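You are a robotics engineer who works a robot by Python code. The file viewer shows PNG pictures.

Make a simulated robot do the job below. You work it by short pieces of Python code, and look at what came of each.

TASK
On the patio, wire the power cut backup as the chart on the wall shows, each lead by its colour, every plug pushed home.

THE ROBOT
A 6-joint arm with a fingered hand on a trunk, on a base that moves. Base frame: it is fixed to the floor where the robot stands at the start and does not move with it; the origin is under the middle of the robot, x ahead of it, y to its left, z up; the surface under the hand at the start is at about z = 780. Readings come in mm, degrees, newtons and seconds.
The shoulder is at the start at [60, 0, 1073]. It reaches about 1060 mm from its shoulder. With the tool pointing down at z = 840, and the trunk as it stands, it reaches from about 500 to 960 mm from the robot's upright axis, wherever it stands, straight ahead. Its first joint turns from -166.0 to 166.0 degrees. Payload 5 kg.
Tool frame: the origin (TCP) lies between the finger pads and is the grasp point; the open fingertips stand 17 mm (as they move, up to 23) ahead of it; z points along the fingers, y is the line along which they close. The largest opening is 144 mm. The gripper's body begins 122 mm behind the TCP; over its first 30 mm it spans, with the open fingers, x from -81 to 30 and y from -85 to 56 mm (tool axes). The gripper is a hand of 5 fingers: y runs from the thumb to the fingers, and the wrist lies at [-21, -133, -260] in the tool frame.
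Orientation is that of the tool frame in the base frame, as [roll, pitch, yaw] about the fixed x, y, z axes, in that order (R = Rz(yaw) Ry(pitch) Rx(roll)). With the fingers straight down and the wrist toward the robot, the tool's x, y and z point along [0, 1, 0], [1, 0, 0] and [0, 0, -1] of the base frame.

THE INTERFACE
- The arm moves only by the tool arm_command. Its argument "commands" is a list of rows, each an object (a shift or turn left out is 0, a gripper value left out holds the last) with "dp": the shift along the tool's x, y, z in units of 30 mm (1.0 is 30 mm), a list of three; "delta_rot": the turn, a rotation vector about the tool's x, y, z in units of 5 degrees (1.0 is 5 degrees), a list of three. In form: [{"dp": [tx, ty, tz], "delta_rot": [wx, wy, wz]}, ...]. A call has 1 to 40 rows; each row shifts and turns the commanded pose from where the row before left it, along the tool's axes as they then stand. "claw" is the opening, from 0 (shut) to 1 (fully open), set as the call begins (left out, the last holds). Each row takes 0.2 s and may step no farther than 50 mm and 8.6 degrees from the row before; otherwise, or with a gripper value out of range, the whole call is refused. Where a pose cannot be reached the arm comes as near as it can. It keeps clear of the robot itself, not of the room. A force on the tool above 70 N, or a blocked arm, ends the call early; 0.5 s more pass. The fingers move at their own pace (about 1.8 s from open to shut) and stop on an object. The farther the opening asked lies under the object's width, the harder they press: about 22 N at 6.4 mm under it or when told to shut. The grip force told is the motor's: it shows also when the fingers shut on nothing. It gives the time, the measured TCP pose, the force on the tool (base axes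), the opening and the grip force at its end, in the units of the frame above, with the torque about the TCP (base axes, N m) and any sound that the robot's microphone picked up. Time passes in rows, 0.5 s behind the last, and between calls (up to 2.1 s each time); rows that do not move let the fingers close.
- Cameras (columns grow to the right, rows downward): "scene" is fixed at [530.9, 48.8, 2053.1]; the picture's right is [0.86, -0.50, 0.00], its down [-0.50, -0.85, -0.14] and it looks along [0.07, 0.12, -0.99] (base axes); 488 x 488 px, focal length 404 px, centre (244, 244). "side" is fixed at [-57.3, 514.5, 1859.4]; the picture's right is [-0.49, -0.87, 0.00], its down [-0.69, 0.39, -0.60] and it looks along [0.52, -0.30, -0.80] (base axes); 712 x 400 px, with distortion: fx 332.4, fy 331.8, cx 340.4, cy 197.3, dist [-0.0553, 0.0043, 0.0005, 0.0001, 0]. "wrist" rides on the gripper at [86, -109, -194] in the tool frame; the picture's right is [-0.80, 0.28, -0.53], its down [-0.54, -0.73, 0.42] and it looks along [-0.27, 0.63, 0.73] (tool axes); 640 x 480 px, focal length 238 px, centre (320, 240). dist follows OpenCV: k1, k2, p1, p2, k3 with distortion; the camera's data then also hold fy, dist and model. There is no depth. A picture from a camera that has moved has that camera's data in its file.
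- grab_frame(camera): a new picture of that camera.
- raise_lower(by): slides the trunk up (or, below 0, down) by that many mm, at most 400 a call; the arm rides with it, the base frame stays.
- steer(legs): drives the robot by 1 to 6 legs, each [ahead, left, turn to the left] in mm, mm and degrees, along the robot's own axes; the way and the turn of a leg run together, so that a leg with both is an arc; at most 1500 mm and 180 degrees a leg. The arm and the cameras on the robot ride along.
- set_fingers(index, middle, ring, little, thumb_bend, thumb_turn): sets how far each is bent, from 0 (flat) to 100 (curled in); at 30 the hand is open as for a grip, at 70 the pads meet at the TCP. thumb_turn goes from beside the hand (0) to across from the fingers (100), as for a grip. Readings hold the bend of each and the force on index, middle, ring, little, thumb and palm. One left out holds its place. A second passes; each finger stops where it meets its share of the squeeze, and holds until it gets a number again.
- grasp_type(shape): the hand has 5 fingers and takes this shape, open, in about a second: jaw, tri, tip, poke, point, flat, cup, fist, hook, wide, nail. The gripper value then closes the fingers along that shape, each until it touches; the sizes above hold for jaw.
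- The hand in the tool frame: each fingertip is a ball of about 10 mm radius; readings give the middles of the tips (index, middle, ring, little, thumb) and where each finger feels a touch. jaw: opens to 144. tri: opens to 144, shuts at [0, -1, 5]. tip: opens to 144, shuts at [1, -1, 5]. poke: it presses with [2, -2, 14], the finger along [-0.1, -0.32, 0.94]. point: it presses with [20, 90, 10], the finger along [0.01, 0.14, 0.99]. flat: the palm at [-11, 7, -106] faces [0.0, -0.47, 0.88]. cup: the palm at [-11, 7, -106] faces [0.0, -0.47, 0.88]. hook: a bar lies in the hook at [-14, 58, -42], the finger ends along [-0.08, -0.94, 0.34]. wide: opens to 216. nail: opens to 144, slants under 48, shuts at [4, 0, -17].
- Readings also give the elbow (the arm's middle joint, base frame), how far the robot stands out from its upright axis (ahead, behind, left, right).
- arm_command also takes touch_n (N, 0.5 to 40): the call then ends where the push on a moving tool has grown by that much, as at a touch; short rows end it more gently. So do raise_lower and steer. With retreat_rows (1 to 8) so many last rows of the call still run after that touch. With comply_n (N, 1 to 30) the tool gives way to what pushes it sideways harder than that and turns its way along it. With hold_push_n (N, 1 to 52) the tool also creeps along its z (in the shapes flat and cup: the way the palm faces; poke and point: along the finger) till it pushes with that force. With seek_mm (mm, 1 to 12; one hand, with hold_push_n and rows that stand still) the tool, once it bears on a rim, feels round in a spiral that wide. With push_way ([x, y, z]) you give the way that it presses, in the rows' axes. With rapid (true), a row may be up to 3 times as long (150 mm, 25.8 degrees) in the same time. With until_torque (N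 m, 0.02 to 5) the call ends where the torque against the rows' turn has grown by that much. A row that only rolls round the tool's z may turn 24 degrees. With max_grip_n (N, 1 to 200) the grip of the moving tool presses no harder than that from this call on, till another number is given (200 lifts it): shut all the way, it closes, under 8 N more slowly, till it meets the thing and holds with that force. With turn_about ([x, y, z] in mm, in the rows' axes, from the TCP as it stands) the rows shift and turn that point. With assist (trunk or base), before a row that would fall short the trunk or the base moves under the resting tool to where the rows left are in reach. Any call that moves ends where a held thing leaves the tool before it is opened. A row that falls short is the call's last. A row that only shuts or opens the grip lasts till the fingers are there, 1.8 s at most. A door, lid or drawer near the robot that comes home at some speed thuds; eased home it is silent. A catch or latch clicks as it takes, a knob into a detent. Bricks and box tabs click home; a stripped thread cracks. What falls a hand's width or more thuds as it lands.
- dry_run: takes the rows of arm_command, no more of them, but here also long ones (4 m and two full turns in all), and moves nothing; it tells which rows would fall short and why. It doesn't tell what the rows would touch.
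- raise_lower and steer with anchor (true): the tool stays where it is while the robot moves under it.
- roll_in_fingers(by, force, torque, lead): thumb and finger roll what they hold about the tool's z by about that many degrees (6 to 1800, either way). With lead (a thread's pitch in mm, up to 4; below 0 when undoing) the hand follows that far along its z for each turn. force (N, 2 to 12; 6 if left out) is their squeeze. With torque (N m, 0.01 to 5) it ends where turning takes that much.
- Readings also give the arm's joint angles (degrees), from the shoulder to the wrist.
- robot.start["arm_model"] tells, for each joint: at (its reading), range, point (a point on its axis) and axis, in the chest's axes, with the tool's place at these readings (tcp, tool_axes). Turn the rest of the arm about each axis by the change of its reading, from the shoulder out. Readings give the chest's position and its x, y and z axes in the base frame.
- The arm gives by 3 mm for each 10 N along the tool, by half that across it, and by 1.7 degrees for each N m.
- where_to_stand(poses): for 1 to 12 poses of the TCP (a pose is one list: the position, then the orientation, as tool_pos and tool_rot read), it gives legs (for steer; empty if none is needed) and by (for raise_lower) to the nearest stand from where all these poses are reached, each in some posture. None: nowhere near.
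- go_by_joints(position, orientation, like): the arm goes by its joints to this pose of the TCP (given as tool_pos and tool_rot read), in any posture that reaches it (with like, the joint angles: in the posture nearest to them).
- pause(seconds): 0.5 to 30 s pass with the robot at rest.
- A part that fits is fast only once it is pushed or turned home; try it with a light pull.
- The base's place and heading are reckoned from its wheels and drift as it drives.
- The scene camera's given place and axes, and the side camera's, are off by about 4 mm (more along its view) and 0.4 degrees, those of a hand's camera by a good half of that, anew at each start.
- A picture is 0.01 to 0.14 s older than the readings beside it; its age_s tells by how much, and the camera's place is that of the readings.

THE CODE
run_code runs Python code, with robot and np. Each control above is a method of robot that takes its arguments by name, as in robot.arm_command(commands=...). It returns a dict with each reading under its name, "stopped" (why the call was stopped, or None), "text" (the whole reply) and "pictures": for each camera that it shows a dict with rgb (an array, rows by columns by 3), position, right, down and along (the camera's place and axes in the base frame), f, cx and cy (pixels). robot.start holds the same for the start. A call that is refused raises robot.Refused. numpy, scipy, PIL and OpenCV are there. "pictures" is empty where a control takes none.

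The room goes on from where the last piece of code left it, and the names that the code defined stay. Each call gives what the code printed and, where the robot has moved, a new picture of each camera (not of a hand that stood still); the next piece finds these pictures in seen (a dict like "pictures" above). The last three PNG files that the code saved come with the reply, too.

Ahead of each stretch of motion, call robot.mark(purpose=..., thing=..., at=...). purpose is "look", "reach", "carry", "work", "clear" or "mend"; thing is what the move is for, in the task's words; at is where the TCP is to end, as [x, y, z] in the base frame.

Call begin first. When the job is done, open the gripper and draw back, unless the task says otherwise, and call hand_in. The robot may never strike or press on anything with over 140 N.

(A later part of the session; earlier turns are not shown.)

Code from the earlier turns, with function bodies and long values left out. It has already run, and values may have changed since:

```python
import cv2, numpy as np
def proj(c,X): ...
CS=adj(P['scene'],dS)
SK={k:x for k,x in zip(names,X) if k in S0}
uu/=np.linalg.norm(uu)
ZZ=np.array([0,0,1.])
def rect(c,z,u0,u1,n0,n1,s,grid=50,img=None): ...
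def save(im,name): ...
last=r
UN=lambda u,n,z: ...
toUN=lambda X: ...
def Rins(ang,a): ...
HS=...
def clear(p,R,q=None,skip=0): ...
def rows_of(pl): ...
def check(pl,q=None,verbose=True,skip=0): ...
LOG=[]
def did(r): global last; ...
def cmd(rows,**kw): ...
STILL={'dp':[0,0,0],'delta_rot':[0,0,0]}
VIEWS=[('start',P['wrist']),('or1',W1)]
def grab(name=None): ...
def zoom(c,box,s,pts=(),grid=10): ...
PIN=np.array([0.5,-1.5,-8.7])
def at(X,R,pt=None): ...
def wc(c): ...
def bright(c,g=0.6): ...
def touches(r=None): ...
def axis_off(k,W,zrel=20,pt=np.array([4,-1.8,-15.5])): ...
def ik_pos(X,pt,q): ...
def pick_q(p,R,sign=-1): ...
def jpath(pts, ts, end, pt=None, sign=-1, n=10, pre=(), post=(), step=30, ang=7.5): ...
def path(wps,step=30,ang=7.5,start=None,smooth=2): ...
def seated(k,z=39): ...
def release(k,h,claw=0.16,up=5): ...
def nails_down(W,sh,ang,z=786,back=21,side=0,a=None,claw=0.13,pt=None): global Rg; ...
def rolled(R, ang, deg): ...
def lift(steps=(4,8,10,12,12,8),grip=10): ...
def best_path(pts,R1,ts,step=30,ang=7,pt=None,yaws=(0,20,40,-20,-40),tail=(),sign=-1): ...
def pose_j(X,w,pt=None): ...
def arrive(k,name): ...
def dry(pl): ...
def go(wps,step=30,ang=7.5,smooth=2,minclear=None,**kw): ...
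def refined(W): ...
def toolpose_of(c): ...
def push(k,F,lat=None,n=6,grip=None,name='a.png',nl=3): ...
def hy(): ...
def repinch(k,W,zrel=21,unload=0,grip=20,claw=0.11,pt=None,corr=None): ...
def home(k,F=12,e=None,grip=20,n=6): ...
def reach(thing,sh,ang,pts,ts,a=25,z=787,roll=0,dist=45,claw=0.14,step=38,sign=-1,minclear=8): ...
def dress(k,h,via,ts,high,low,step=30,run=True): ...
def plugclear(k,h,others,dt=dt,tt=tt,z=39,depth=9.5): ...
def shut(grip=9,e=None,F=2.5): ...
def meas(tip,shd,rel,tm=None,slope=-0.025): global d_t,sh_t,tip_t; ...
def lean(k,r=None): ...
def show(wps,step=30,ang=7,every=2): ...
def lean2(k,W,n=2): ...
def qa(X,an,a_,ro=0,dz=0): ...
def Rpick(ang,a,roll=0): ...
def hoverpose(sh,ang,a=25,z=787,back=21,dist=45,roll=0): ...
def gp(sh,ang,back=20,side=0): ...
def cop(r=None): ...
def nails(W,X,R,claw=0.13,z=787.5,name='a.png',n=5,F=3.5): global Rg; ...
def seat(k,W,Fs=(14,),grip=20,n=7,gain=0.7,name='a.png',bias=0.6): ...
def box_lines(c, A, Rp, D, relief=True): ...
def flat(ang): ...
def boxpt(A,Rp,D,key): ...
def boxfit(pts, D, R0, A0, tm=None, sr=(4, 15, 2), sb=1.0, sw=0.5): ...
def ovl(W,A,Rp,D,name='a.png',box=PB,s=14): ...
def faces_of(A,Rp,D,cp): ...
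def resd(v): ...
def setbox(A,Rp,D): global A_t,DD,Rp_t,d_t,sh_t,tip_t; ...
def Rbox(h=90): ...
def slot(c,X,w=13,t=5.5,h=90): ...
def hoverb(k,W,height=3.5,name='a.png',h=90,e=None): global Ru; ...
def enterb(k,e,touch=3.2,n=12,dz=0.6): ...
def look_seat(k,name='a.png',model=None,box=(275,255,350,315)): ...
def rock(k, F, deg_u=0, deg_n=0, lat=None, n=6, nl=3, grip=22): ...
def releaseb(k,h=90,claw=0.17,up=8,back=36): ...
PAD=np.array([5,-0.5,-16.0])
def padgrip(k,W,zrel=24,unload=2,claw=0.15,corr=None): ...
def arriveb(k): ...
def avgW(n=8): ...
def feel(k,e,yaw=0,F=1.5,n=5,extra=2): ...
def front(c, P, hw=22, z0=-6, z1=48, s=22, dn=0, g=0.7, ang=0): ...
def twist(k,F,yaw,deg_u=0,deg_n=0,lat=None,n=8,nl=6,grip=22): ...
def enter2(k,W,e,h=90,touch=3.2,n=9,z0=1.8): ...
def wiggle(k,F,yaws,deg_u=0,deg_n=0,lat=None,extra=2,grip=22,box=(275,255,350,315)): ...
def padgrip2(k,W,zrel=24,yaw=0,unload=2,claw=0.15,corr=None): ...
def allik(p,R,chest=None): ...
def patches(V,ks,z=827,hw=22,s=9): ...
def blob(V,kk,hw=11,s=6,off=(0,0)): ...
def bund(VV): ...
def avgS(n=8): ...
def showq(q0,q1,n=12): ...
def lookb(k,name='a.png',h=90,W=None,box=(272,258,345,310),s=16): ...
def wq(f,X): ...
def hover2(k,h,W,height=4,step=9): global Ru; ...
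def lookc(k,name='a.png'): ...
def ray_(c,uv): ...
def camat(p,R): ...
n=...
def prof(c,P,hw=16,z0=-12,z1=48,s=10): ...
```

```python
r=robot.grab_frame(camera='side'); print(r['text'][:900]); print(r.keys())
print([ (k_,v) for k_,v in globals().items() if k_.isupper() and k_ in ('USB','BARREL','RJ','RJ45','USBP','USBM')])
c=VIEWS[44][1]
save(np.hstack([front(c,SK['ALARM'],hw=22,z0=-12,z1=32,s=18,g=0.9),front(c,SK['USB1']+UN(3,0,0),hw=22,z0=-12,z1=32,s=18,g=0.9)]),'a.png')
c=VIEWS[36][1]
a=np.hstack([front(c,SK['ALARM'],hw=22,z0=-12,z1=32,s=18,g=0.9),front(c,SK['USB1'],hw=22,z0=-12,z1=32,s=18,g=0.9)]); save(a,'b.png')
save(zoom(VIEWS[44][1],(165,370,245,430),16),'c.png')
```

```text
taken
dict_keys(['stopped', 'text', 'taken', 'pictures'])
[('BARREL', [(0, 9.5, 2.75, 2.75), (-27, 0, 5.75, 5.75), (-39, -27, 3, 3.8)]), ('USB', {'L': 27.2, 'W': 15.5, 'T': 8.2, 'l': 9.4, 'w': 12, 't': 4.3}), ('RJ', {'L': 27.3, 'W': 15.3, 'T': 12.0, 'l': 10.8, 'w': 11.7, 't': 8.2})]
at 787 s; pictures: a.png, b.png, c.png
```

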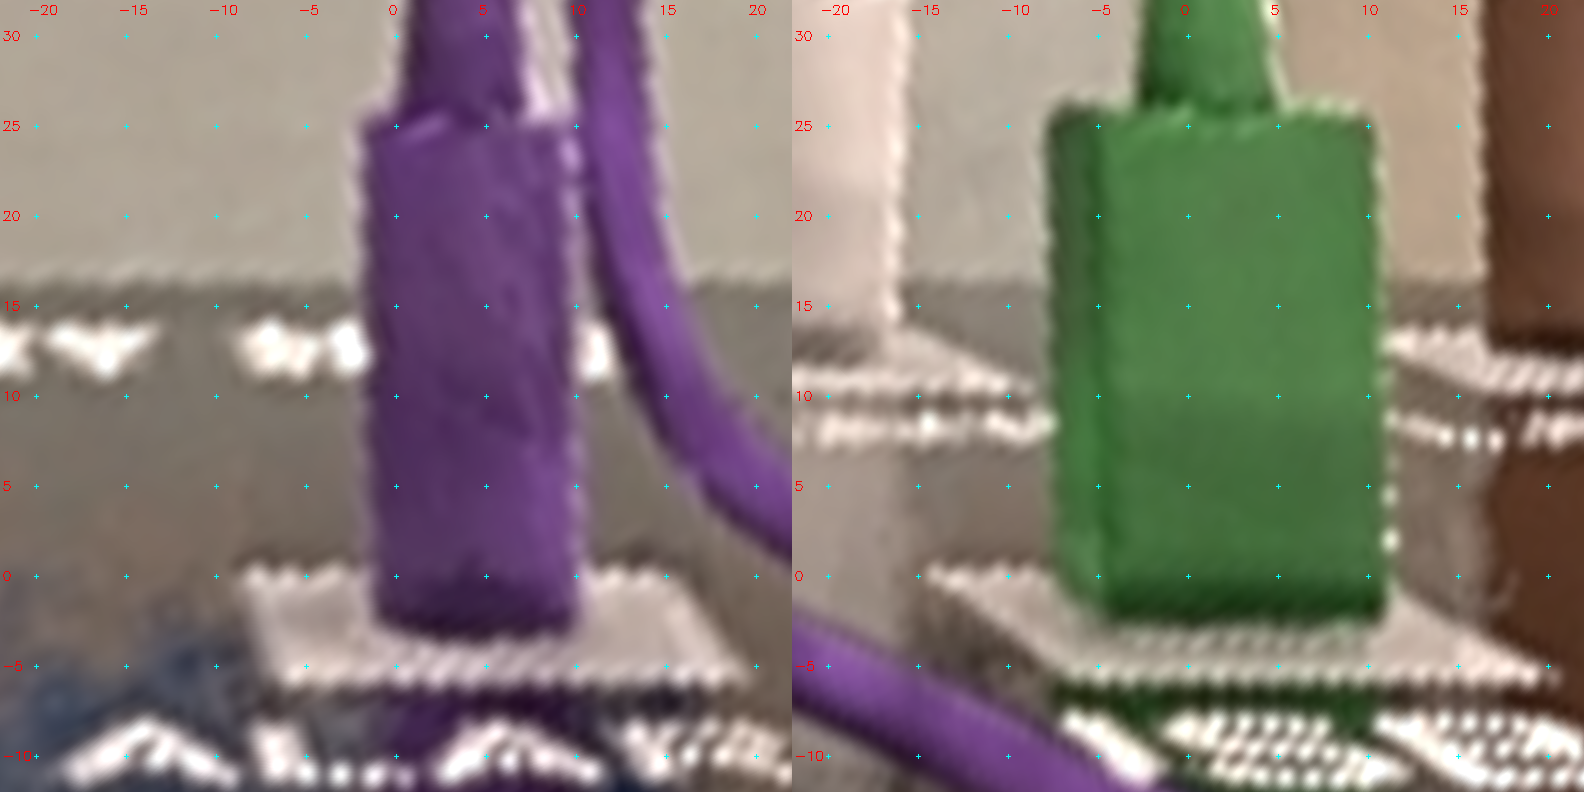

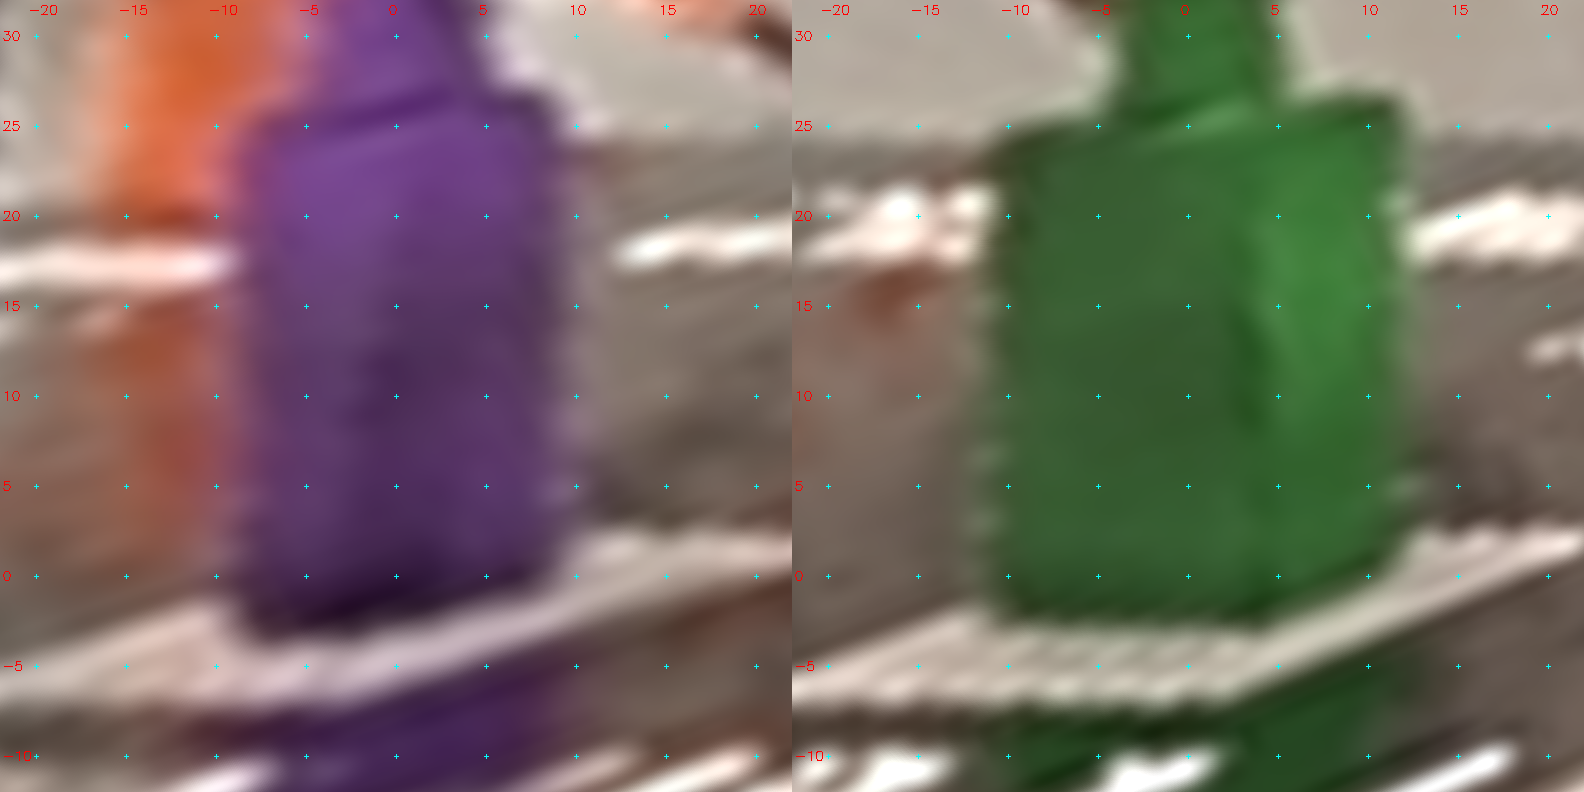

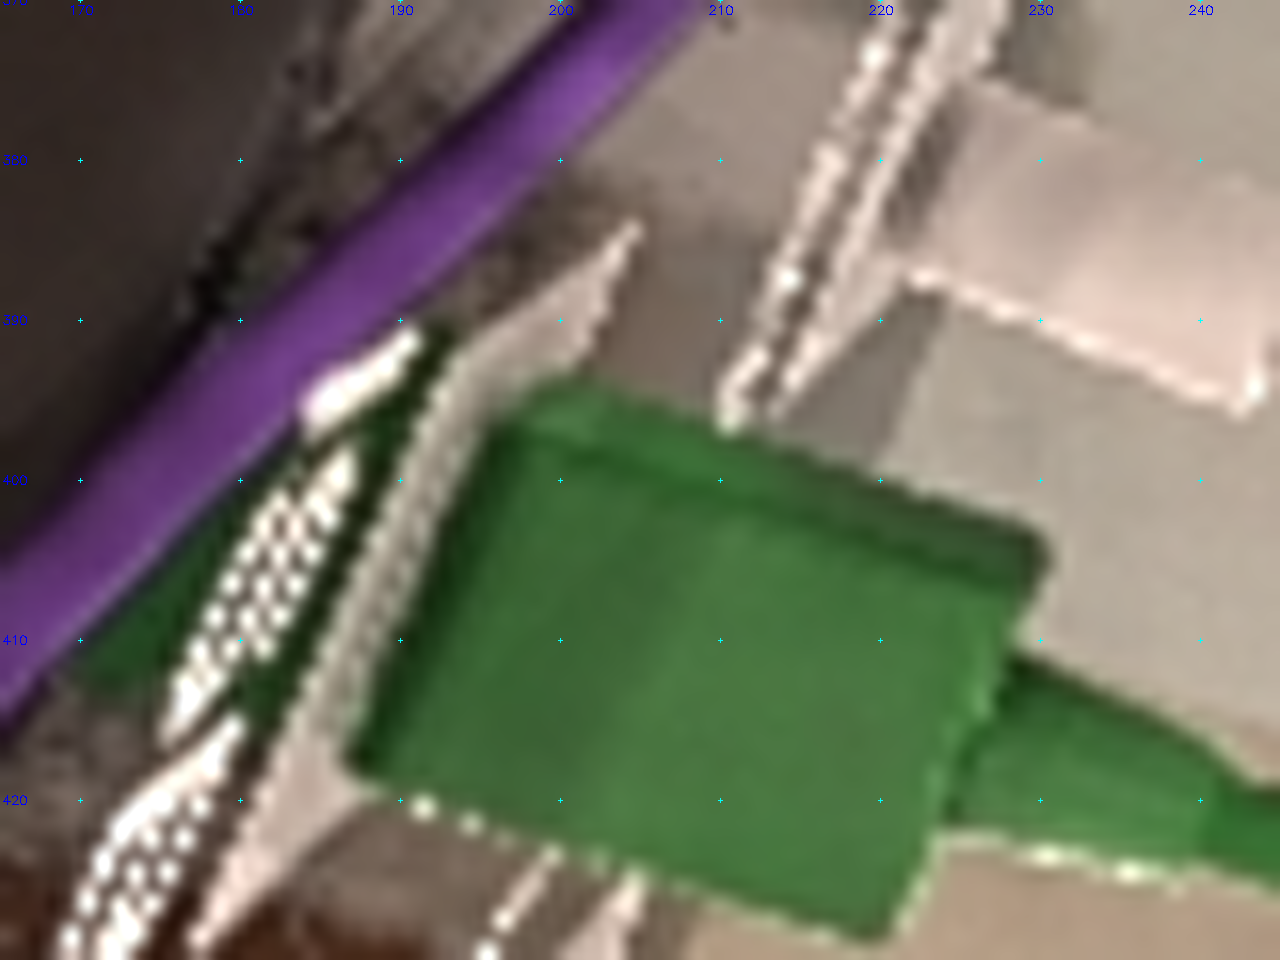

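```python
for l in LOG:
    F=toUN(np.array(l['force']))
    if 25<l['t']<62 or F[2]<-2.2: print(round(l['t'],1),toUN(np.array(l['tool_pos'])).round(1),F.round(1),l.get('mean force') and toUN(np.array(l['mean force'])).round(1),l['finger_gap'],l['grasp_force'],'SNAP' if 'snap' in l['text'] else '',l['stopped'])
print()
for i,l in enumerate(LOG):
    if 'snap' in l['text']:
        a=LOG[i-1]; print(round(l['t']),'before',round(a['tool_pos'][2],1),round(a['force'][2],1),a.get('mean force') and round(a['mean force'][2],1),'| at',round(l['tool_pos'][2],1),round(l['force'][2],1),l.get('mean force') and round(l['mean force'][2],1),'dur',round(l['t']-a['t'],1))
i=[i for i,l in enumerate(LOG) if abs(l['t']-418.9)<0.2][0]; print(LOG[i]['text']); print(LOG[i+1]['text'])
```

```text
25.3 [167.6 466.2 778.8] [-0.7  1.9  2.3] [-0.7  0.9  1.9] 23.2 0.1  None
28.4 [167.2 465.6 777.3] [-1.   1.3  2.5] [-0.8  0.9  2.9] 4.5 5.1  None
30.0 [166.1 468.1 821.6] [-0.3 -1.2  0. ] None 4.4 5.4  None
31.4 [167.3 465.2 851.1] [-0.2  0.1  0. ] None 2.3 6.7  None
37.5 [-39.5 792.1 927.5] [-0.4 -0.2  0.3] None 0.8 7.0  None
39.3 [-34.8 790.8 882.4] [-0.2  0.5 -1. ] None 0.8 6.7  None
41.6 [-34.3 792.  876.3] [ 0.5 -0.4  0.2] None 0.4 11.6  stopped in row 9: the force on the tool changed by as much as was asked; the commanded pose now lies on the row's line, as far along as the tool got
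43.3 [-36.  793.  872.3] [0.6 0.6 6.9] [ 0.3 -0.2  5.2] 0.5 14.8  None
45.5 [-35.8 793.1 869.7] [ 1.7 -2.5 14.3] [ 0.4 -1.7 12.2] 0.1 21.9  None
46.1 [-35.9 792.9 869.8] [ 2.5 -0.9  6.4] None 0.1 21.8  None
49.4 [-31.7 797.  875.4] [-0.4 -0.  -0.8] None 19.8 0.1  None
51.2 [-31.  796.4 878.5] [1.5 0.7 0.8] [-0.3 -0.1  0.2] 3.9 21.5  None
52.9 [-31.7 797.6 874.1] [ 1.  -3.5 19.2] [ 0.9 -2.3 14.4] 4.6 22.5  None
54.9 [-32.6 796.7 873.2] [-0.1  0.3 16.8] [ 0.5  0.1 16.7] 4.2 21.5  None
56.7 [-33.8 794.8 867.9] [-0.3 -2.  21.2] [-0.8 -1.1 20.6] 4.3 21.9 SNAP None
57.8 [-31.2 793.5 868.3] [-4.4  1.6  8.9] [-3.9  1.3  8.8] 4.0 22.3  None
59.0 [-30.8 793.7 871.7] [-4.1  4.6 -1.7] [-4.3  3.1  0.4] 2.4 22.4  None
92.9 [-139.2  815.   844.8] [-2.6  4.  -2.4] [-2.   4.4 -2.9] 0.8 22.5  None
482.3 [133.7 721.6 878. ] [ 1.9 -0.6 -8.1] [ 0.7 -0.  -5.9] 9.3 21.7  None

57 before 873.2 16.8 16.7 | at 867.9 21.2 20.6 dur 1.8
91 before 851.9 0.6 4.3 | at 838.7 17.2 16.8 dur 2.4
149 before 855.5 5.5 5.5 | at 838.9 12.2 11.6 dur 1.8
184 before 855.4 4.5 None | at 847.5 17.0 17.0 dur 2.0
219 before 871.0 10.6 None | at 866.7 12.1 9.2 dur 1.4
247 before 850.8 10.4 9.5 | at 843.5 10.4 10.0 dur 1.4
291 before 871.9 8.7 8.3 | at 869.1 14.4 12.7 dur 1.0
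327 before 849.6 11.7 10.4 | at 845.2 14.2 10.9 dur 1.5
358 before 877.0 5.5 6.2 | at 869.4 8.6 8.6 dur 1.8
389 before 850.7 4.1 4.0 | at 844.6 7.9 8.5 dur 1.9
473 before 849.0 0.4 0.5 | at 840.5 15.0 13.3 dur 2.0
555 before 845.2 7.0 7.5 | at 840.2 14.4 12.0 dur 1.8
589 before 879.1 -0.5 -0.1 | at 871.1 13.8 11.5 dur 1.9
620 before 850.7 -0.2 0.0 | at 843.4 14.7 13.0 dur 1.7
650 before 845.2 14.7 14.7 | at 841.2 17.1 15.3 dur 1.6
680 before 875.3 3.8 4.2 | at 868.7 8.6 8.6 dur 1.8
712 before 850.7 5.6 3.2 | at 842.8 12.6 9.2 dur 1.6
742 before 874.7 12.8 11.6 | at 871.2 13.0 12.0 dur 1.6
772 before 851.2 3.9 4.0 | at 844.4 8.3 9.3 dur 1.9
t: 418.9
tool_pos: [707.8, 139.8, 868.6]
tool_rot: [-178.0, 66.8, -153.2]
force: [-2.4, -0.6, 11.8]
mean force: [-1.54, 1.45, 8.68]
ft_torque: [0.07, 0.24, 0.03]
finger_gap: 4.8
grasp_force: 19.8
shape: nail
bend: [74.0, 100.0, 100.0, 100.0, 53.0, 100.0]
finger forces: [16.3, 0.0, 0.0, 0.1, 18.6, 0.0]
fingertips: [[7.4, 12.5, -14.8], [-12.8, -3.6, -84.1], [-36.3, -5.3, -93.6], [-53.9, -7.9, -99.0], [0.1, -14.3, -18.6]]
touch: [[1.6, 7.7, -6.8], -, -, -, [1.0, -7.9, -6.2]]
joint angles: [8.9, 39.3, 0.0, 109.5, -63.9, -77.1, -21.3]
elbow: [311.2, -38.4, 1322.0]
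joints allow a turn about the tool's z of: [240.0, -90.0]
trunk travel left (down, up): [-482.0, 108.0]
robot x, y, heading: [-2.1, 0.7, 0.2]
stands out: [728.0, 319.0, 319.0, 319.0]
chest position: [0.3, 0.3, 1075.5]
chest axes: [[1.0, -0.0001, -0.0002], [0.0001, 1.0, -0.0001], [0.0002, 0.0001, 1.0]]
t: 420.4
tool_pos: [708.9, 138.7, 875.5]
tool_rot: [-178.0, 66.7, -153.0]
force: [0.7, 0.7, 0.1]
ft_torque: [-0.04, -0.01, 0.01]
finger_gap: 20.5
grasp_force: 0.0
shape: nail
bend: [72.0, 93.0, 95.0, 96.0, 50.0, 100.0]
finger forces: [0.1, 0.0, 0.0, 0.1, 0.0, 0.0]
fingertips: [[4.0, 20.7, -15.2], [-12.0, -5.7, -67.1], [-33.9, -10.1, -78.6], [-52.3, -11.5, -87.2], [3.2, -20.5, -18.5]]
joint angles: [9.1, 38.6, 0.0, 109.3, -64.6, -77.0, -20.4]
elbow: [308.5, -39.5, 1325.6]
joints allow a turn about the tool's z of: [240.0, -90.0]
trunk travel left (down, up): [-482.0, 108.0]
robot x, y, heading: [-2.1, 0.7, 0.2]
stands out: [732.0, 319.0, 319.0, 319.0]
chest position: [0.8, 0.4, 1075.4]
chest axes: [[1.0, 0.0, -0.0006], [0.0, 1.0, -0.0002], [0.0006, 0.0002, 1.0]]
at 787 s; pictures: none, as the robot has not moved
```

```python
for i,l in enumerate(LOG[:12]): print(i,round(l['t'],1),l.get('shape'),l['finger_gap'],l['grasp_force'],l.get('bend'),l.get('fingertips'),l.get('touch'))
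print([(i,nm,c['r']['t'] if 'r' in c else None, c['r'].get('shape') if 'r' in c else None, c['r']['finger_gap'] if 'r' in c else None) for i,(nm,c) in enumerate(VIEWS[:8])])
print(PAD,PIN)
for j,i in enumerate((0,1,2)): save(VIEWS[i][1]['rgb'],'abc'[j]+'.png')
```

```text
0 8.2 tip 139.9 0.0 [32.0, 93.0, 95.0, 96.0, 32.0, 97.0] [[-0.3, 76.0, 6.0], [-13.1, -5.9, -66.4], [-36.3, -10.1, -78.7], [-51.8, -12.6, -87.2], [0.1, -83.2, 2.7]] None
1 10.2 tip 23.9 2.8 [65.0, 93.0, 95.0, 96.0, 62.0, 100.0] [[0.8, 18.3, 6.6], [-12.8, -4.8, -67.3], [-36.3, -10.1, -78.7], [-51.1, -11.5, -88.1], [0.9, -24.3, 3.8]] None
2 11.9 tip 20.4 0.1 [64.0, 93.0, 95.0, 96.0, 64.0, 100.0] [[0.9, 20.3, 6.7], [-12.4, -5.4, -65.9], [-34.4, -11.0, -78.0], [-51.1, -11.8, -86.8], [-0.1, -23.2, 4.0]] None
3 13.5 tip 20.9 0.0 [64.0, 93.0, 95.0, 96.0, 64.0, 100.0] [[0.9, 20.3, 6.7], [-12.4, -5.4, -65.9], [-34.4, -11.0, -78.0], [-51.1, -11.8, -86.8], [-0.1, -23.2, 4.0]] [None, None, None, None, [-7.8, -24.0, 15.9]]
4 15.3 tip 0.0 4.8 [70.0, 96.0, 98.0, 99.0, 71.0, 100.0] [[1.8, 7.5, 4.9], [-11.3, -5.1, -74.7], [-35.1, -9.0, -85.2], [-52.4, -10.2, -92.8], [1.0, -10.2, 4.1]] [[-0.8, 2.7, 10.5], None, None, None, [-1.0, -5.1, 10.0]]
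5 16.6 tip 22.8 0.0 [63.0, 93.0, 95.0, 96.0, 64.0, 100.0] [[-0.1, 21.2, 6.4], [-12.2, -5.2, -67.5], [-34.8, -9.8, -78.9], [-51.8, -10.8, -87.7], [-0.3, -22.7, 3.8]] None
6 17.5 nail 129.5 0.0 [31.0, 93.0, 95.0, 96.0, 34.0, 98.0] [[1.2, 80.9, 4.2], [-12.2, -5.2, -67.5], [-34.8, -9.8, -78.9], [-51.8, -10.8, -87.7], [0.2, -82.2, 2.6]] None
7 20.3 nail 23.0 0.1 [72.0, 93.0, 95.0, 96.0, 49.0, 100.0] [[3.9, 20.8, -16.0], [-12.4, -5.0, -67.3], [-36.6, -10.1, -79.4], [-50.8, -11.2, -88.8], [3.5, -21.7, -18.4]] None
8 21.8 nail 23.4 0.0 [72.0, 93.0, 95.0, 96.0, 49.0, 100.0] [[4.4, 22.5, -16.5], [-11.5, -5.3, -67.1], [-36.6, -10.1, -79.4], [-50.8, -11.2, -88.8], [3.5, -21.7, -18.4]] None
9 23.7 nail 22.1 0.1 [72.0, 93.0, 95.0, 96.0, 49.0, 100.0] [[2.9, 21.3, -16.0], [-11.5, -5.3, -67.1], [-36.6, -10.1, -79.4], [-50.8, -11.2, -88.8], [3.5, -21.7, -18.4]] [[3.0, 30.8, -8.8], None, None, None, None]
10 25.3 nail 23.2 0.1 [72.0, 93.0, 95.0, 96.0, 49.0, 100.0] [[4.1, 22.3, -16.0], [-11.5, -5.3, -67.1], [-36.6, -10.1, -79.4], [-50.8, -11.2, -88.8], [3.5, -21.7, -18.4]] [[2.2, 34.1, -10.2], None, None, None, None]
11 28.4 nail 4.5 5.1 [75.0, 99.0, 100.0, 100.0, 53.0, 100.0] [[4.9, 11.2, -16.8], [-12.0, -4.2, -80.6], [-36.5, -8.4, -91.1], [-52.2, -9.4, -97.9], [3.1, -14.8, -17.8]] [[3.4, 7.6, -9.7], None, None, None, [1.4, -7.9, -9.3]]
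[(0, 'start', None, None, None), (1, 'or1', None, None, None), (2, 'or2', None, None, None), (3, 'or_lift', 31.4, 'nail', 2.3), (4, 'charge1', 37.5, 'nail', 0.8), (5, 'charge2', 39.3, 'nail', 0.8), (6, 'or3', 68.0, 'nail', 26.1), (7, 'or4', 69.2, 'nail', 27.3)]
[  5.   -0.5 -16. ] [ 0.5 -1.5 -8.7]
at 787 s; pictures: a.png, b.png, c.png
```

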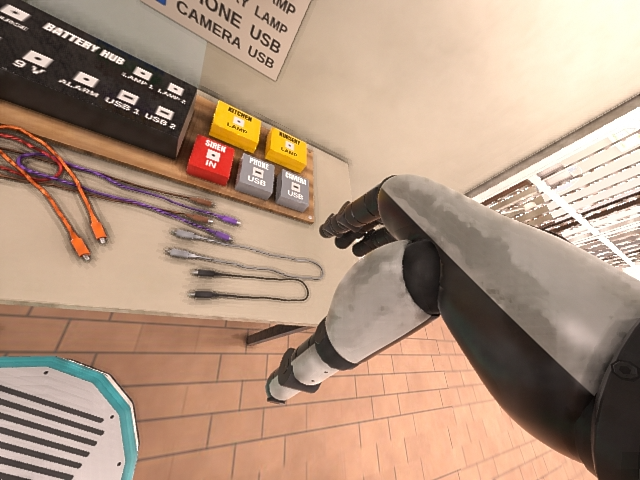

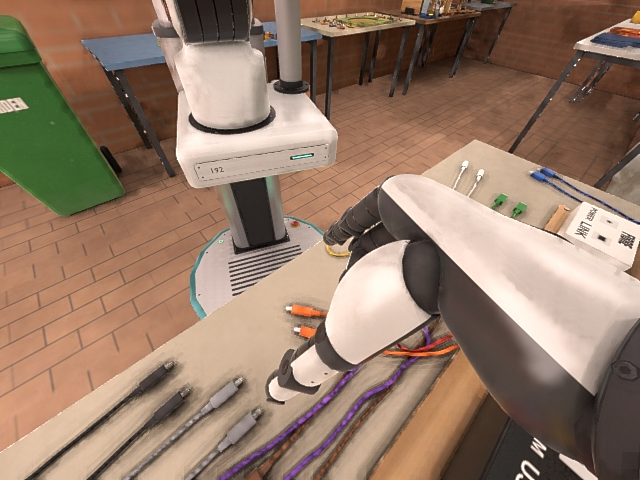

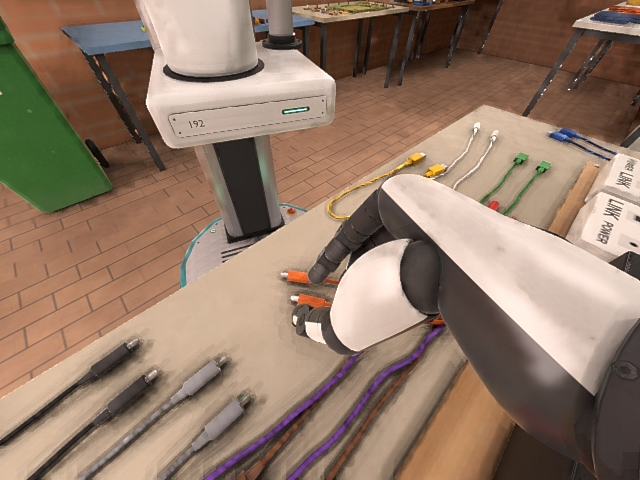

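```python
HS_nail=HS.copy()
HS=HS_nail.copy(); HS[0]=[1,22,6,10]; HS[1]=[0,-24,4,11]; HS[2]=[5,42,-22,12]; HS[3]=[12,50,-60,14]; HS[5]=[0,-50,-25,13]
TIP=np.array([1,-1,5.2]); k='USB1'; LEAD='green'; h=90
print(toUN(SK[k]),toUN(SK['USB2']),toUN(SK['ALARM']))
Rt=Rins(h,30)
gpz=at(SK[k]+20*ZZ,Rt,TIP); q=pick_q(*gpz); print(q,clear(*gpz,q,skip=2)); print(np.c_[toUN(gpz[0]+HS[:,:3]@Rt.T),HS[:,3]].round())
end=at(SK[k]+UN(0,-36,52),Rt,TIP); c=camat(*end); print(toUN(c['position']),[proj(c,SK[x]).round() for x in ('ALARM','USB1','USB2')])
wps=jpath([UN(95,585,945)],[0.6],end,pt=TIP); show(wps,28,8,1)
# where the purple cord runs: scene top view against the last wrist view
Wa=avgW(4)
for uvs in [(86,694),(100,672),(120,657),(140,643)]:
    P=UN(*uvs,786); C=CS['position']; print(uvs,[(z,proj(wc(VIEWS[48][1]),C+(P-C)*(z-C[2])/(786-C[2])).round().tolist()) for z in (850,880,910)])
save(zoom(VIEWS[44][1],(100,290,330,480),6),'a.png')
```

```text
[134.58 704.27 856.99] [191.58 704.21 857.  ] [ 76.38 704.36 856.99]
[ 12.12  41.58   0.    96.81 -75.   -74.11  -4.05] (6.7, 5)
[[ 112.  705.  877.   10.]
 [ 158.  704.  878.   11.]
 [  92.  679.  887.   12.]
 [  84.  642.  900.   14.]
 [ 104.  606.  917.   20.]
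 [ 184.  679.  893.   13.]
 [ 184.  628.  916.   24.]
 [ 169.  594.  936.   28.]
 [ 119.  683.  907.   11.]
 [  84.  680.  909.   11.]
 [ 122.  688.  931.   11.]
 [  86.  690.  930.   11.]
 [  89.  683.  962.   10.]
 [ 129.  683.  962.   10.]
 [ 104.  649.  982.   20.]
 [ 144.  615.  993.   27.]
 [ 189.  572.  979.   42.]
 [ 225.  534. 1001.   45.]
 [ 267.  486. 1029.   60.]
 [ 246.  483.  904.   24.]
 [ 234.  502.  937.   15.]]
[240.57 453.04 935.11] [array([285., 255.]), array([266., 295.]), array([241., 345.])]
[ 40. 510. 935.] plug [-0.87  0.46  0.15] fingers 150 -58 [  5.   1. 138. -78. -27. 114.] (125.1, 0)
[ 42. 512. 936.] plug [-0.89  0.44  0.14] fingers 150 -59 [  6.   2. 138. -78. -28. 112.] (123.7, 0)
[ 46. 517. 937.] plug [-0.93  0.36  0.09] fingers 149 -61 [  6.   3. 137. -77. -30. 106.] (120.0, 0)
[ 50. 523. 940.] plug [-0.96  0.27  0.03] fingers 147 -64 [  7.   4. 135. -77. -33. 100.] (116.3, 0)
[ 56. 530. 942.] plug [-0.99  0.17 -0.04] fingers 144 -66 [  7.   5. 133. -77. -35.  94.] (112.5, 0)
[ 61. 536. 944.] plug [-0.99  0.07 -0.12] fingers 138 -69 [  8.   6. 132. -77. -38.  87.] (109.3, 0)
[ 66. 543. 946.] plug [-0.98 -0.03 -0.2 ] fingers 130 -70 [  9.   7. 130. -77. -41.  81.] (106.6, 0)
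[ 71. 549. 948.] plug [-0.95 -0.11 -0.28] fingers 120 -71 [  9.   8. 129. -77. -43.  74.] (104.4, 0)
[ 75. 554. 950.] plug [-0.92 -0.18 -0.36] fingers 111 -70 [  9.   9. 127. -77. -46.  69.] (102.8, 0)
[ 80. 561. 952.] plug [-0.86 -0.24 -0.45] fingers 101 -69 [ 10.  10. 126. -77. -49.  62.] (101.2, 0)
[ 85. 567. 954.] plug [-0.79 -0.3  -0.53] fingers 94 -67 [ 10.  11. 125. -77. -51.  56.] (99.9, 0)
[ 90. 573. 956.] plug [-0.71 -0.33 -0.62] fingers 88 -63 [ 11.  13. 123. -77. -54.  49.] (98.7, 0)
[ 96. 580. 955.] plug [-0.62 -0.36 -0.69] fingers 85 -60 [ 11.  14. 122. -76. -57.  43.] (95.1, 0)
[100. 589. 952.] plug [-0.54 -0.37 -0.75] fingers 84 -57 [ 12.  16. 120. -76. -59.  37.] (88.4, 0)
[106. 600. 946.] plug [-0.44 -0.37 -0.82] fingers 83 -53 [ 12.  19. 117. -76. -62.  30.] (78.9, 0)
[112. 612. 940.] plug [-0.34 -0.35 -0.87] fingers 84 -48 [ 13.  22. 115. -76. -65.  23.] (67.9, 1)
[117. 623. 934.] plug [-0.24 -0.32 -0.92] fingers 85 -44 [ 13.  25. 112. -76. -68.  16.] (57.8, 1)
[123. 635. 928.] plug [-0.14 -0.26 -0.95] fingers 86 -39 [ 13.  28. 109. -76. -71.  10.] (47.7, 0)
[129. 644. 923.] plug [-0.06 -0.2  -0.98] fingers 88 -35 [ 14.  31. 107. -76. -73.   4.] (39.0, 1)
[133. 653. 918.] plug [ 0.01 -0.14 -0.99] fingers 89 -31 [ 14.  34. 104. -76. -75.  -1.] (29.7, 1)
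[135. 656. 916.] plug [ 0.03 -0.12 -0.99] fingers 90 -30 [ 14.  35. 103. -76. -76.  -3.] (26.1, 0)
rows 20 ik True margin 9 jump 7 |j6|min 27 clear (26.1, 0) end [ 14.  35. 103. -76. -76.  -3.]
(86, 694) [(850, [177.0, 419.0]), (880, [211.0, 438.0]), (910, [248.0, 458.0])]
(100, 672) [(850, [152.0, 457.0]), (880, [191.0, 479.0]), (910, [232.0, 502.0])]
(120, 657) [(850, [121.0, 510.0]), (880, [165.0, 535.0]), (910, [212.0, 561.0])]
(140, 643) [(850, [82.0, 577.0]), (880, [132.0, 605.0]), (910, [186.0, 636.0])]
at 789 s; pictures: a.png
```

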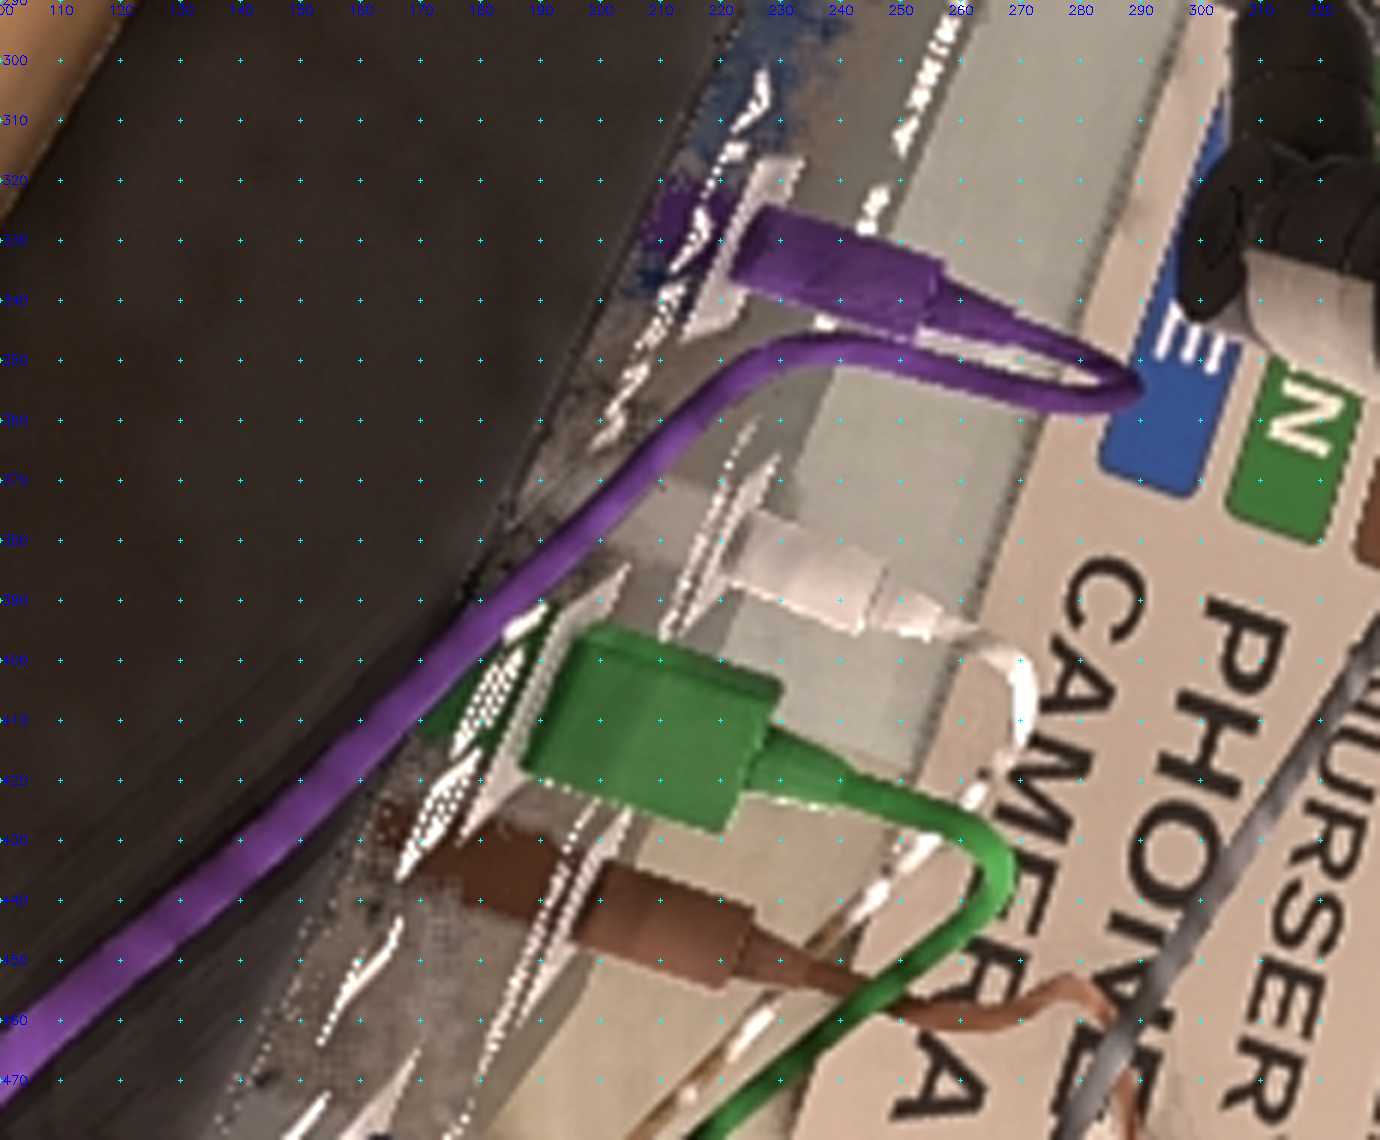

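```python
robot.mark(purpose='mend',thing='green plug in HUB USB 1 (no snap heard): press home and check',at=gpz[0].round().tolist())
r=did(robot.grasp_type(shape='tip'))
wps=jpath([UN(95,585,945)],[0.6],end,pt=TIP)
r=go(wps,step=28,ang=8,minclear=15,claw=0.18)
print(last['fingertips'])
W=grab('usb1 check'); Wa=avgW(16); VIEWS.append(('usb1 check avg',Wa)); c=wc(Wa)
save(np.hstack([front(c,SK[x],hw=20,z0=-12,z1=34,s=13,g=0.9) for x in ('ALARM','USB1','USB2')]),'a.png')
save(zoom(bright(Wa,.85),(220,225,360,375),7),'b.png')
save(rect(CS,915,30,260,560,740,6,img=avgS(10),grid=10),'c.png')
```

```text
t 790.0 unz [ 37.34 513.5  927.3 ] rot [179.9, -31.8, 82.1] F(unz) [0.39 0.71 0.1 ] T [-0.02, -0.03, -0.04] gap 131.3 grip 0.0 ff [0.1, 0.0, 0.1, 0.0, 0.1, 0.1] stop None []
rows 20 ik True margin 9 jump 7 |j6|min 27 clear (26.1, 0) end [ 14.  35. 103. -76. -76.  -3.]
t 794.9 unz [135.01 664.51 912.9 ] rot [-179.7, 60.1, -158.5] F(unz) [-0.39 -0.71 -0.3 ] T [0.04, 0.01, -0.02] gap 27.8 grip 0.1 ff [0.0, 0.0, 0.0, 0.0, 0.0, 0.0] stop None ["joints allow a turn about the tool's z of: [230.0, -90.0]"]
[[0.1, 22.7, 4.2], [-12.1, -5.2, -67.8], [-34.5, -9.8, -79.2], [-51.1, -12.1, -87.1], [0.0, -24.1, 4.8]]
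at 795 s; pictures: scene, wrist, side, a.png, b.png, c.png
```

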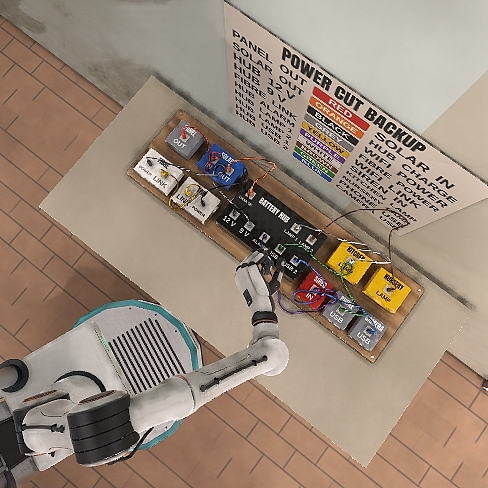

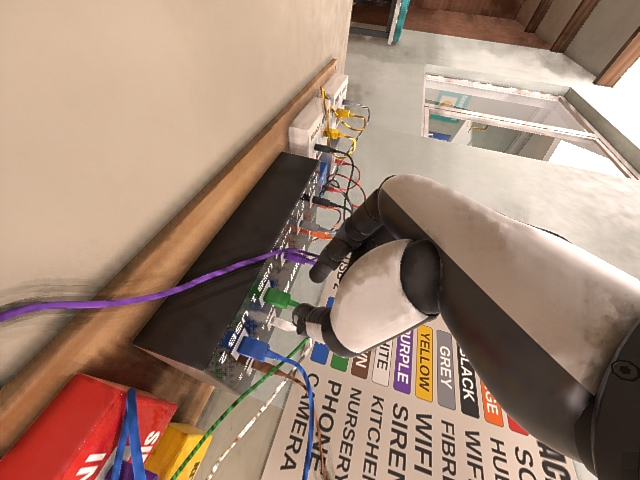

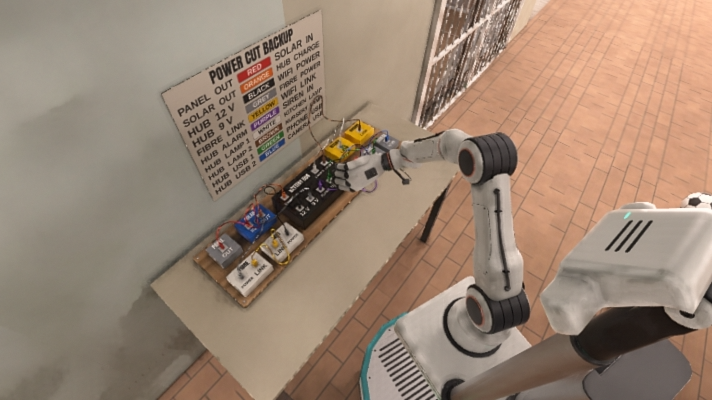

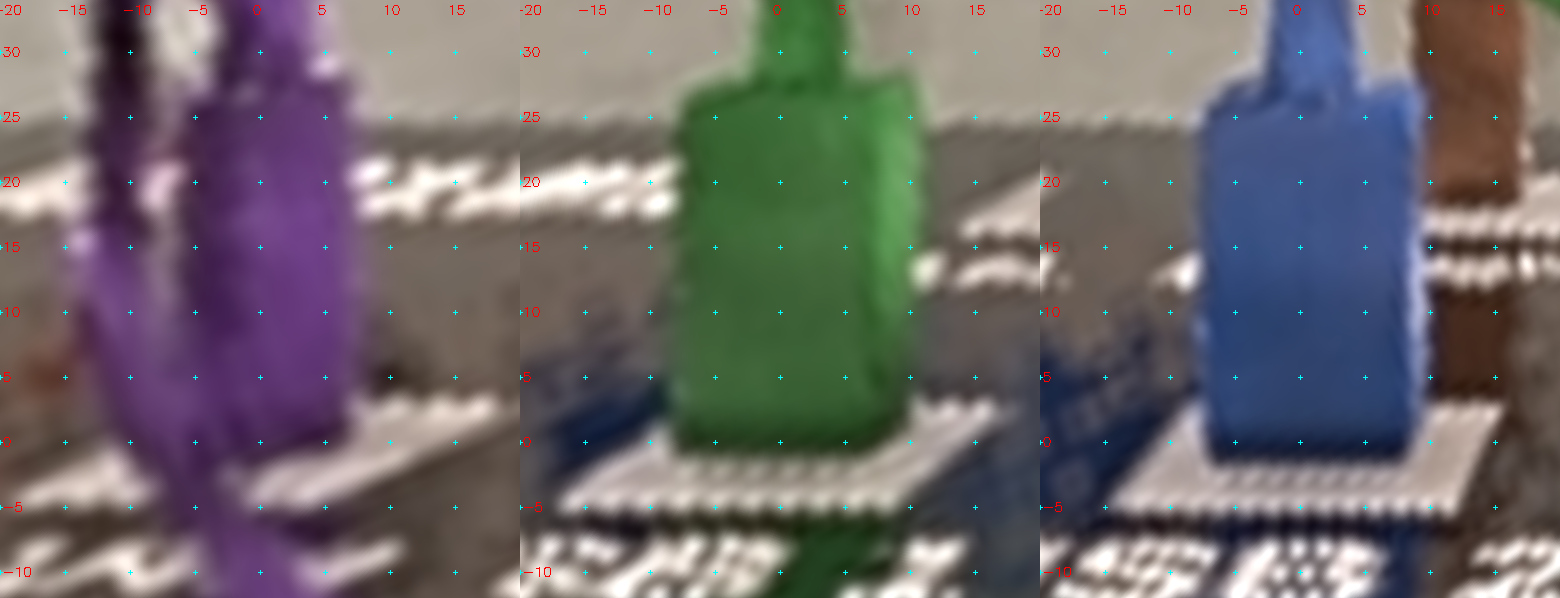

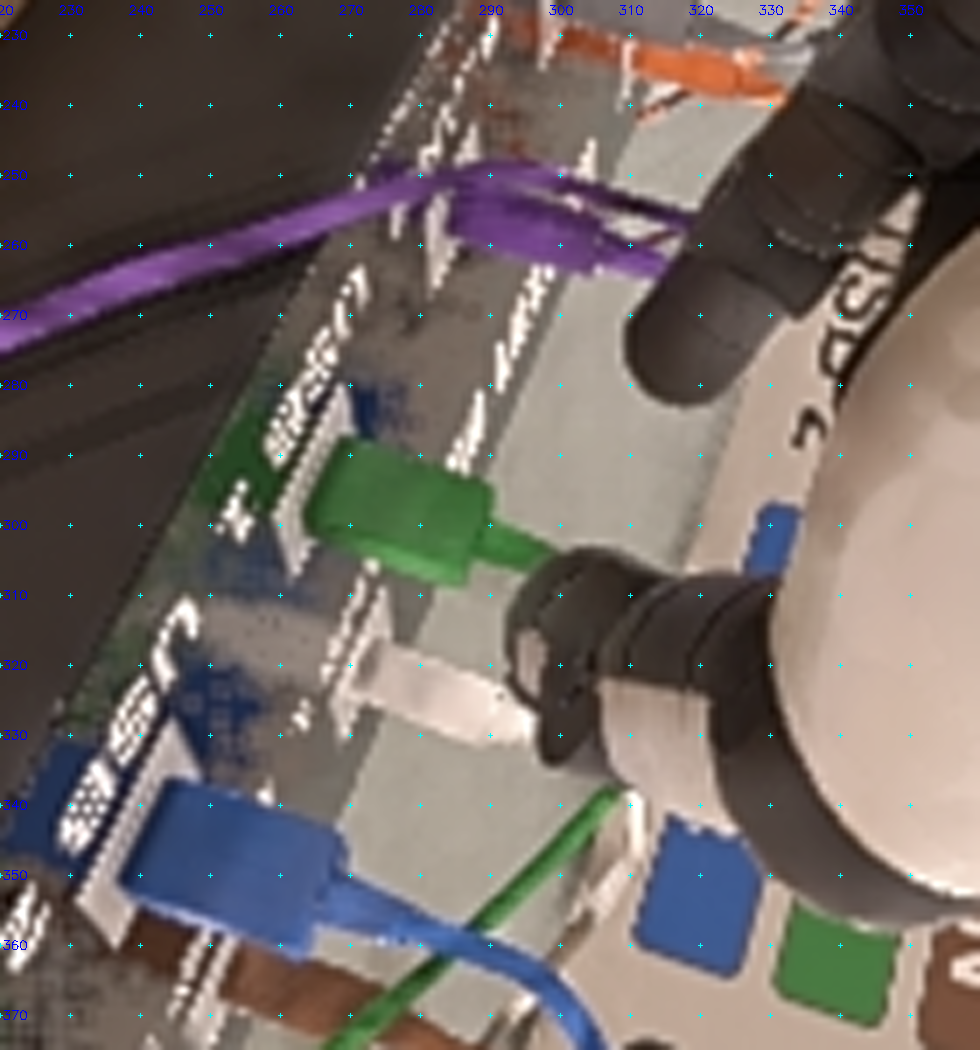

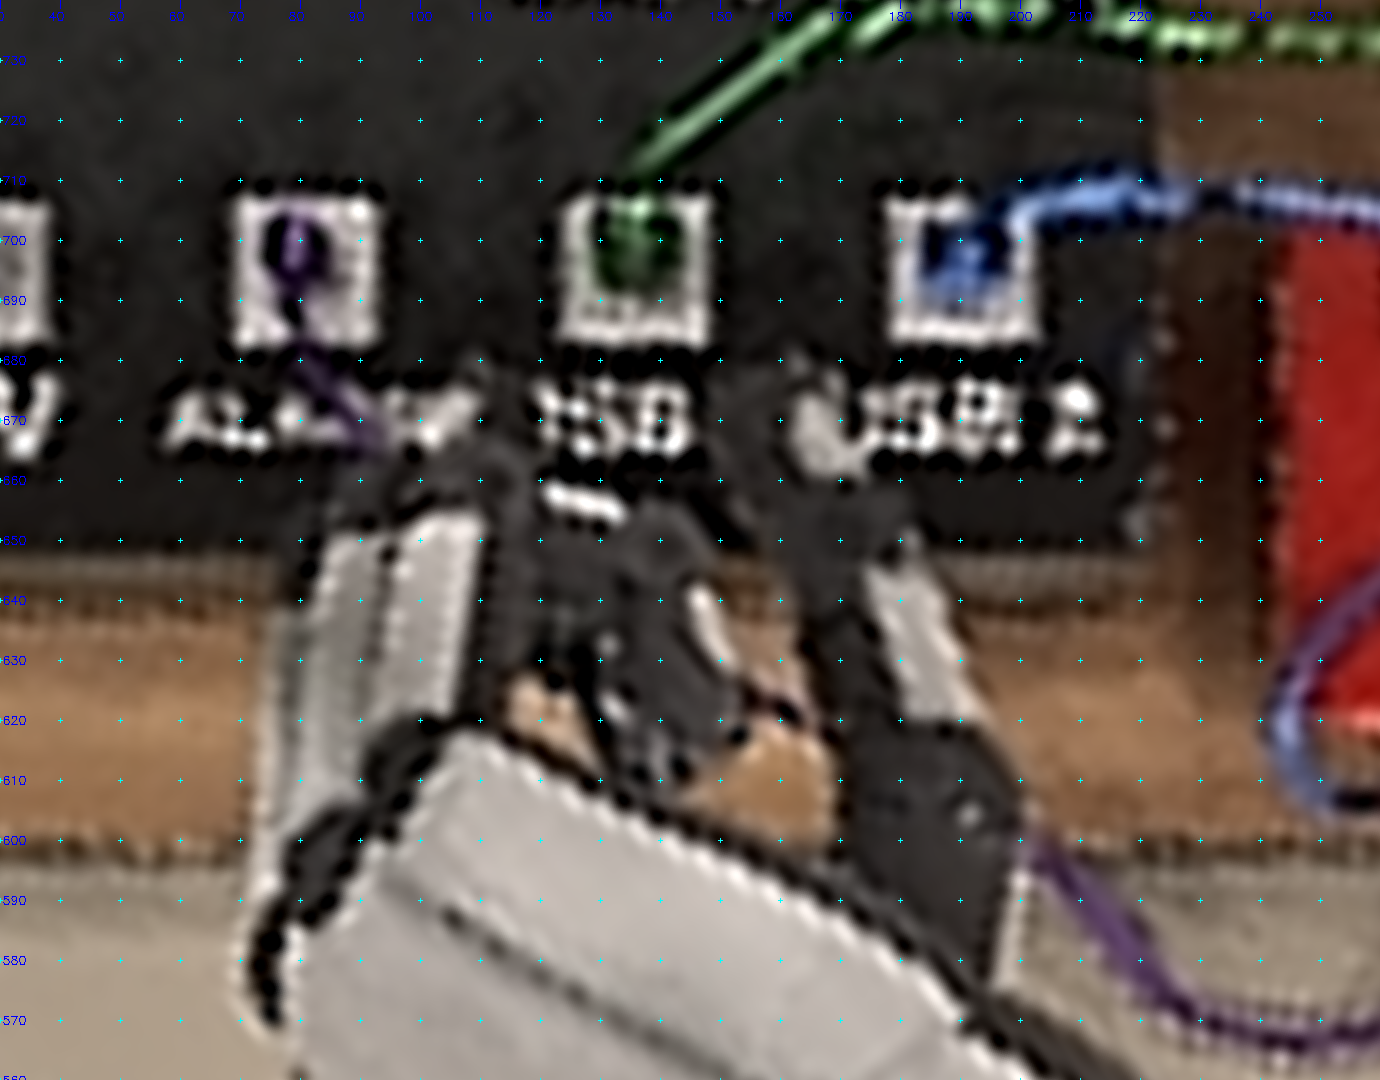

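```python
p,R=toolpose_of(W); X0=p+R@TIP; print(toUN(X0))
Xg=SK[k]+UN(0.3,1.2,20.0)
pl=path([at(Xg+UN(0,-24,13),Rt,TIP),at(Xg+UN(0,-9,2.5),Rt,TIP),at(Xg,Rt,TIP)],step=7,ang=3,start=(p,R)); ok,q,cl,j=check(pl,skip=2); assert ok
r=cmd(rows_of(pl)+[STILL],touch_n=5)
def seeusb(name='a.png'):
    W=avgW(10); c=wc(W); p,R=toolpose_of(W); ft=np.array(last['fingertips'])
    print('tips',toUN(p+ft[[0,4]]@R.T-SK[k]).round(1).tolist(),'mid',toUN(p+R@TIP-SK[k]).round(1))
    t=touches(last)
    if t and t[0] and t[4]: print('touch',toUN(p+np.array([t[0],t[4]])@R.T-SK[k]).round(1).tolist())
    save(zoom(bright(W,.75),(262,255,342,335),13),name)
    save(np.hstack([front(c,SK[x],hw=22,z0=-10,z1=40,s=16,g=0.8) for x in ('USB1','USB2')]),'b.png'); return W
W=seeusb()
```

```text
[136.09 667.48 909.6 ]
rows 10 ik True margin 43 jump 1 |j6|min 74 clear (5.5, 5) end [ 12.  42.  97. -75. -74.  -4.]
t 797.6 unz [134.33 701.26 882.  ] rot [-179.7, 60.1, -158.1] F(unz) [ 0.09  0.5  -0.5 ] T [0.02, 0.04, -0.01] gap 27.8 grip 0.2 ff [0.0, 0.0, 0.0, 0.0, 0.0, 0.1] stop None ["joints allow a turn about the tool's z of: [230.0, -90.0]"]
tips [[-22.6, 0.6, 22.9], [24.2, 1.1, 22.8]] mid [ 1.2  1.  21.7]
at 798 s; pictures: scene, wrist, side, a.png, b.png
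```

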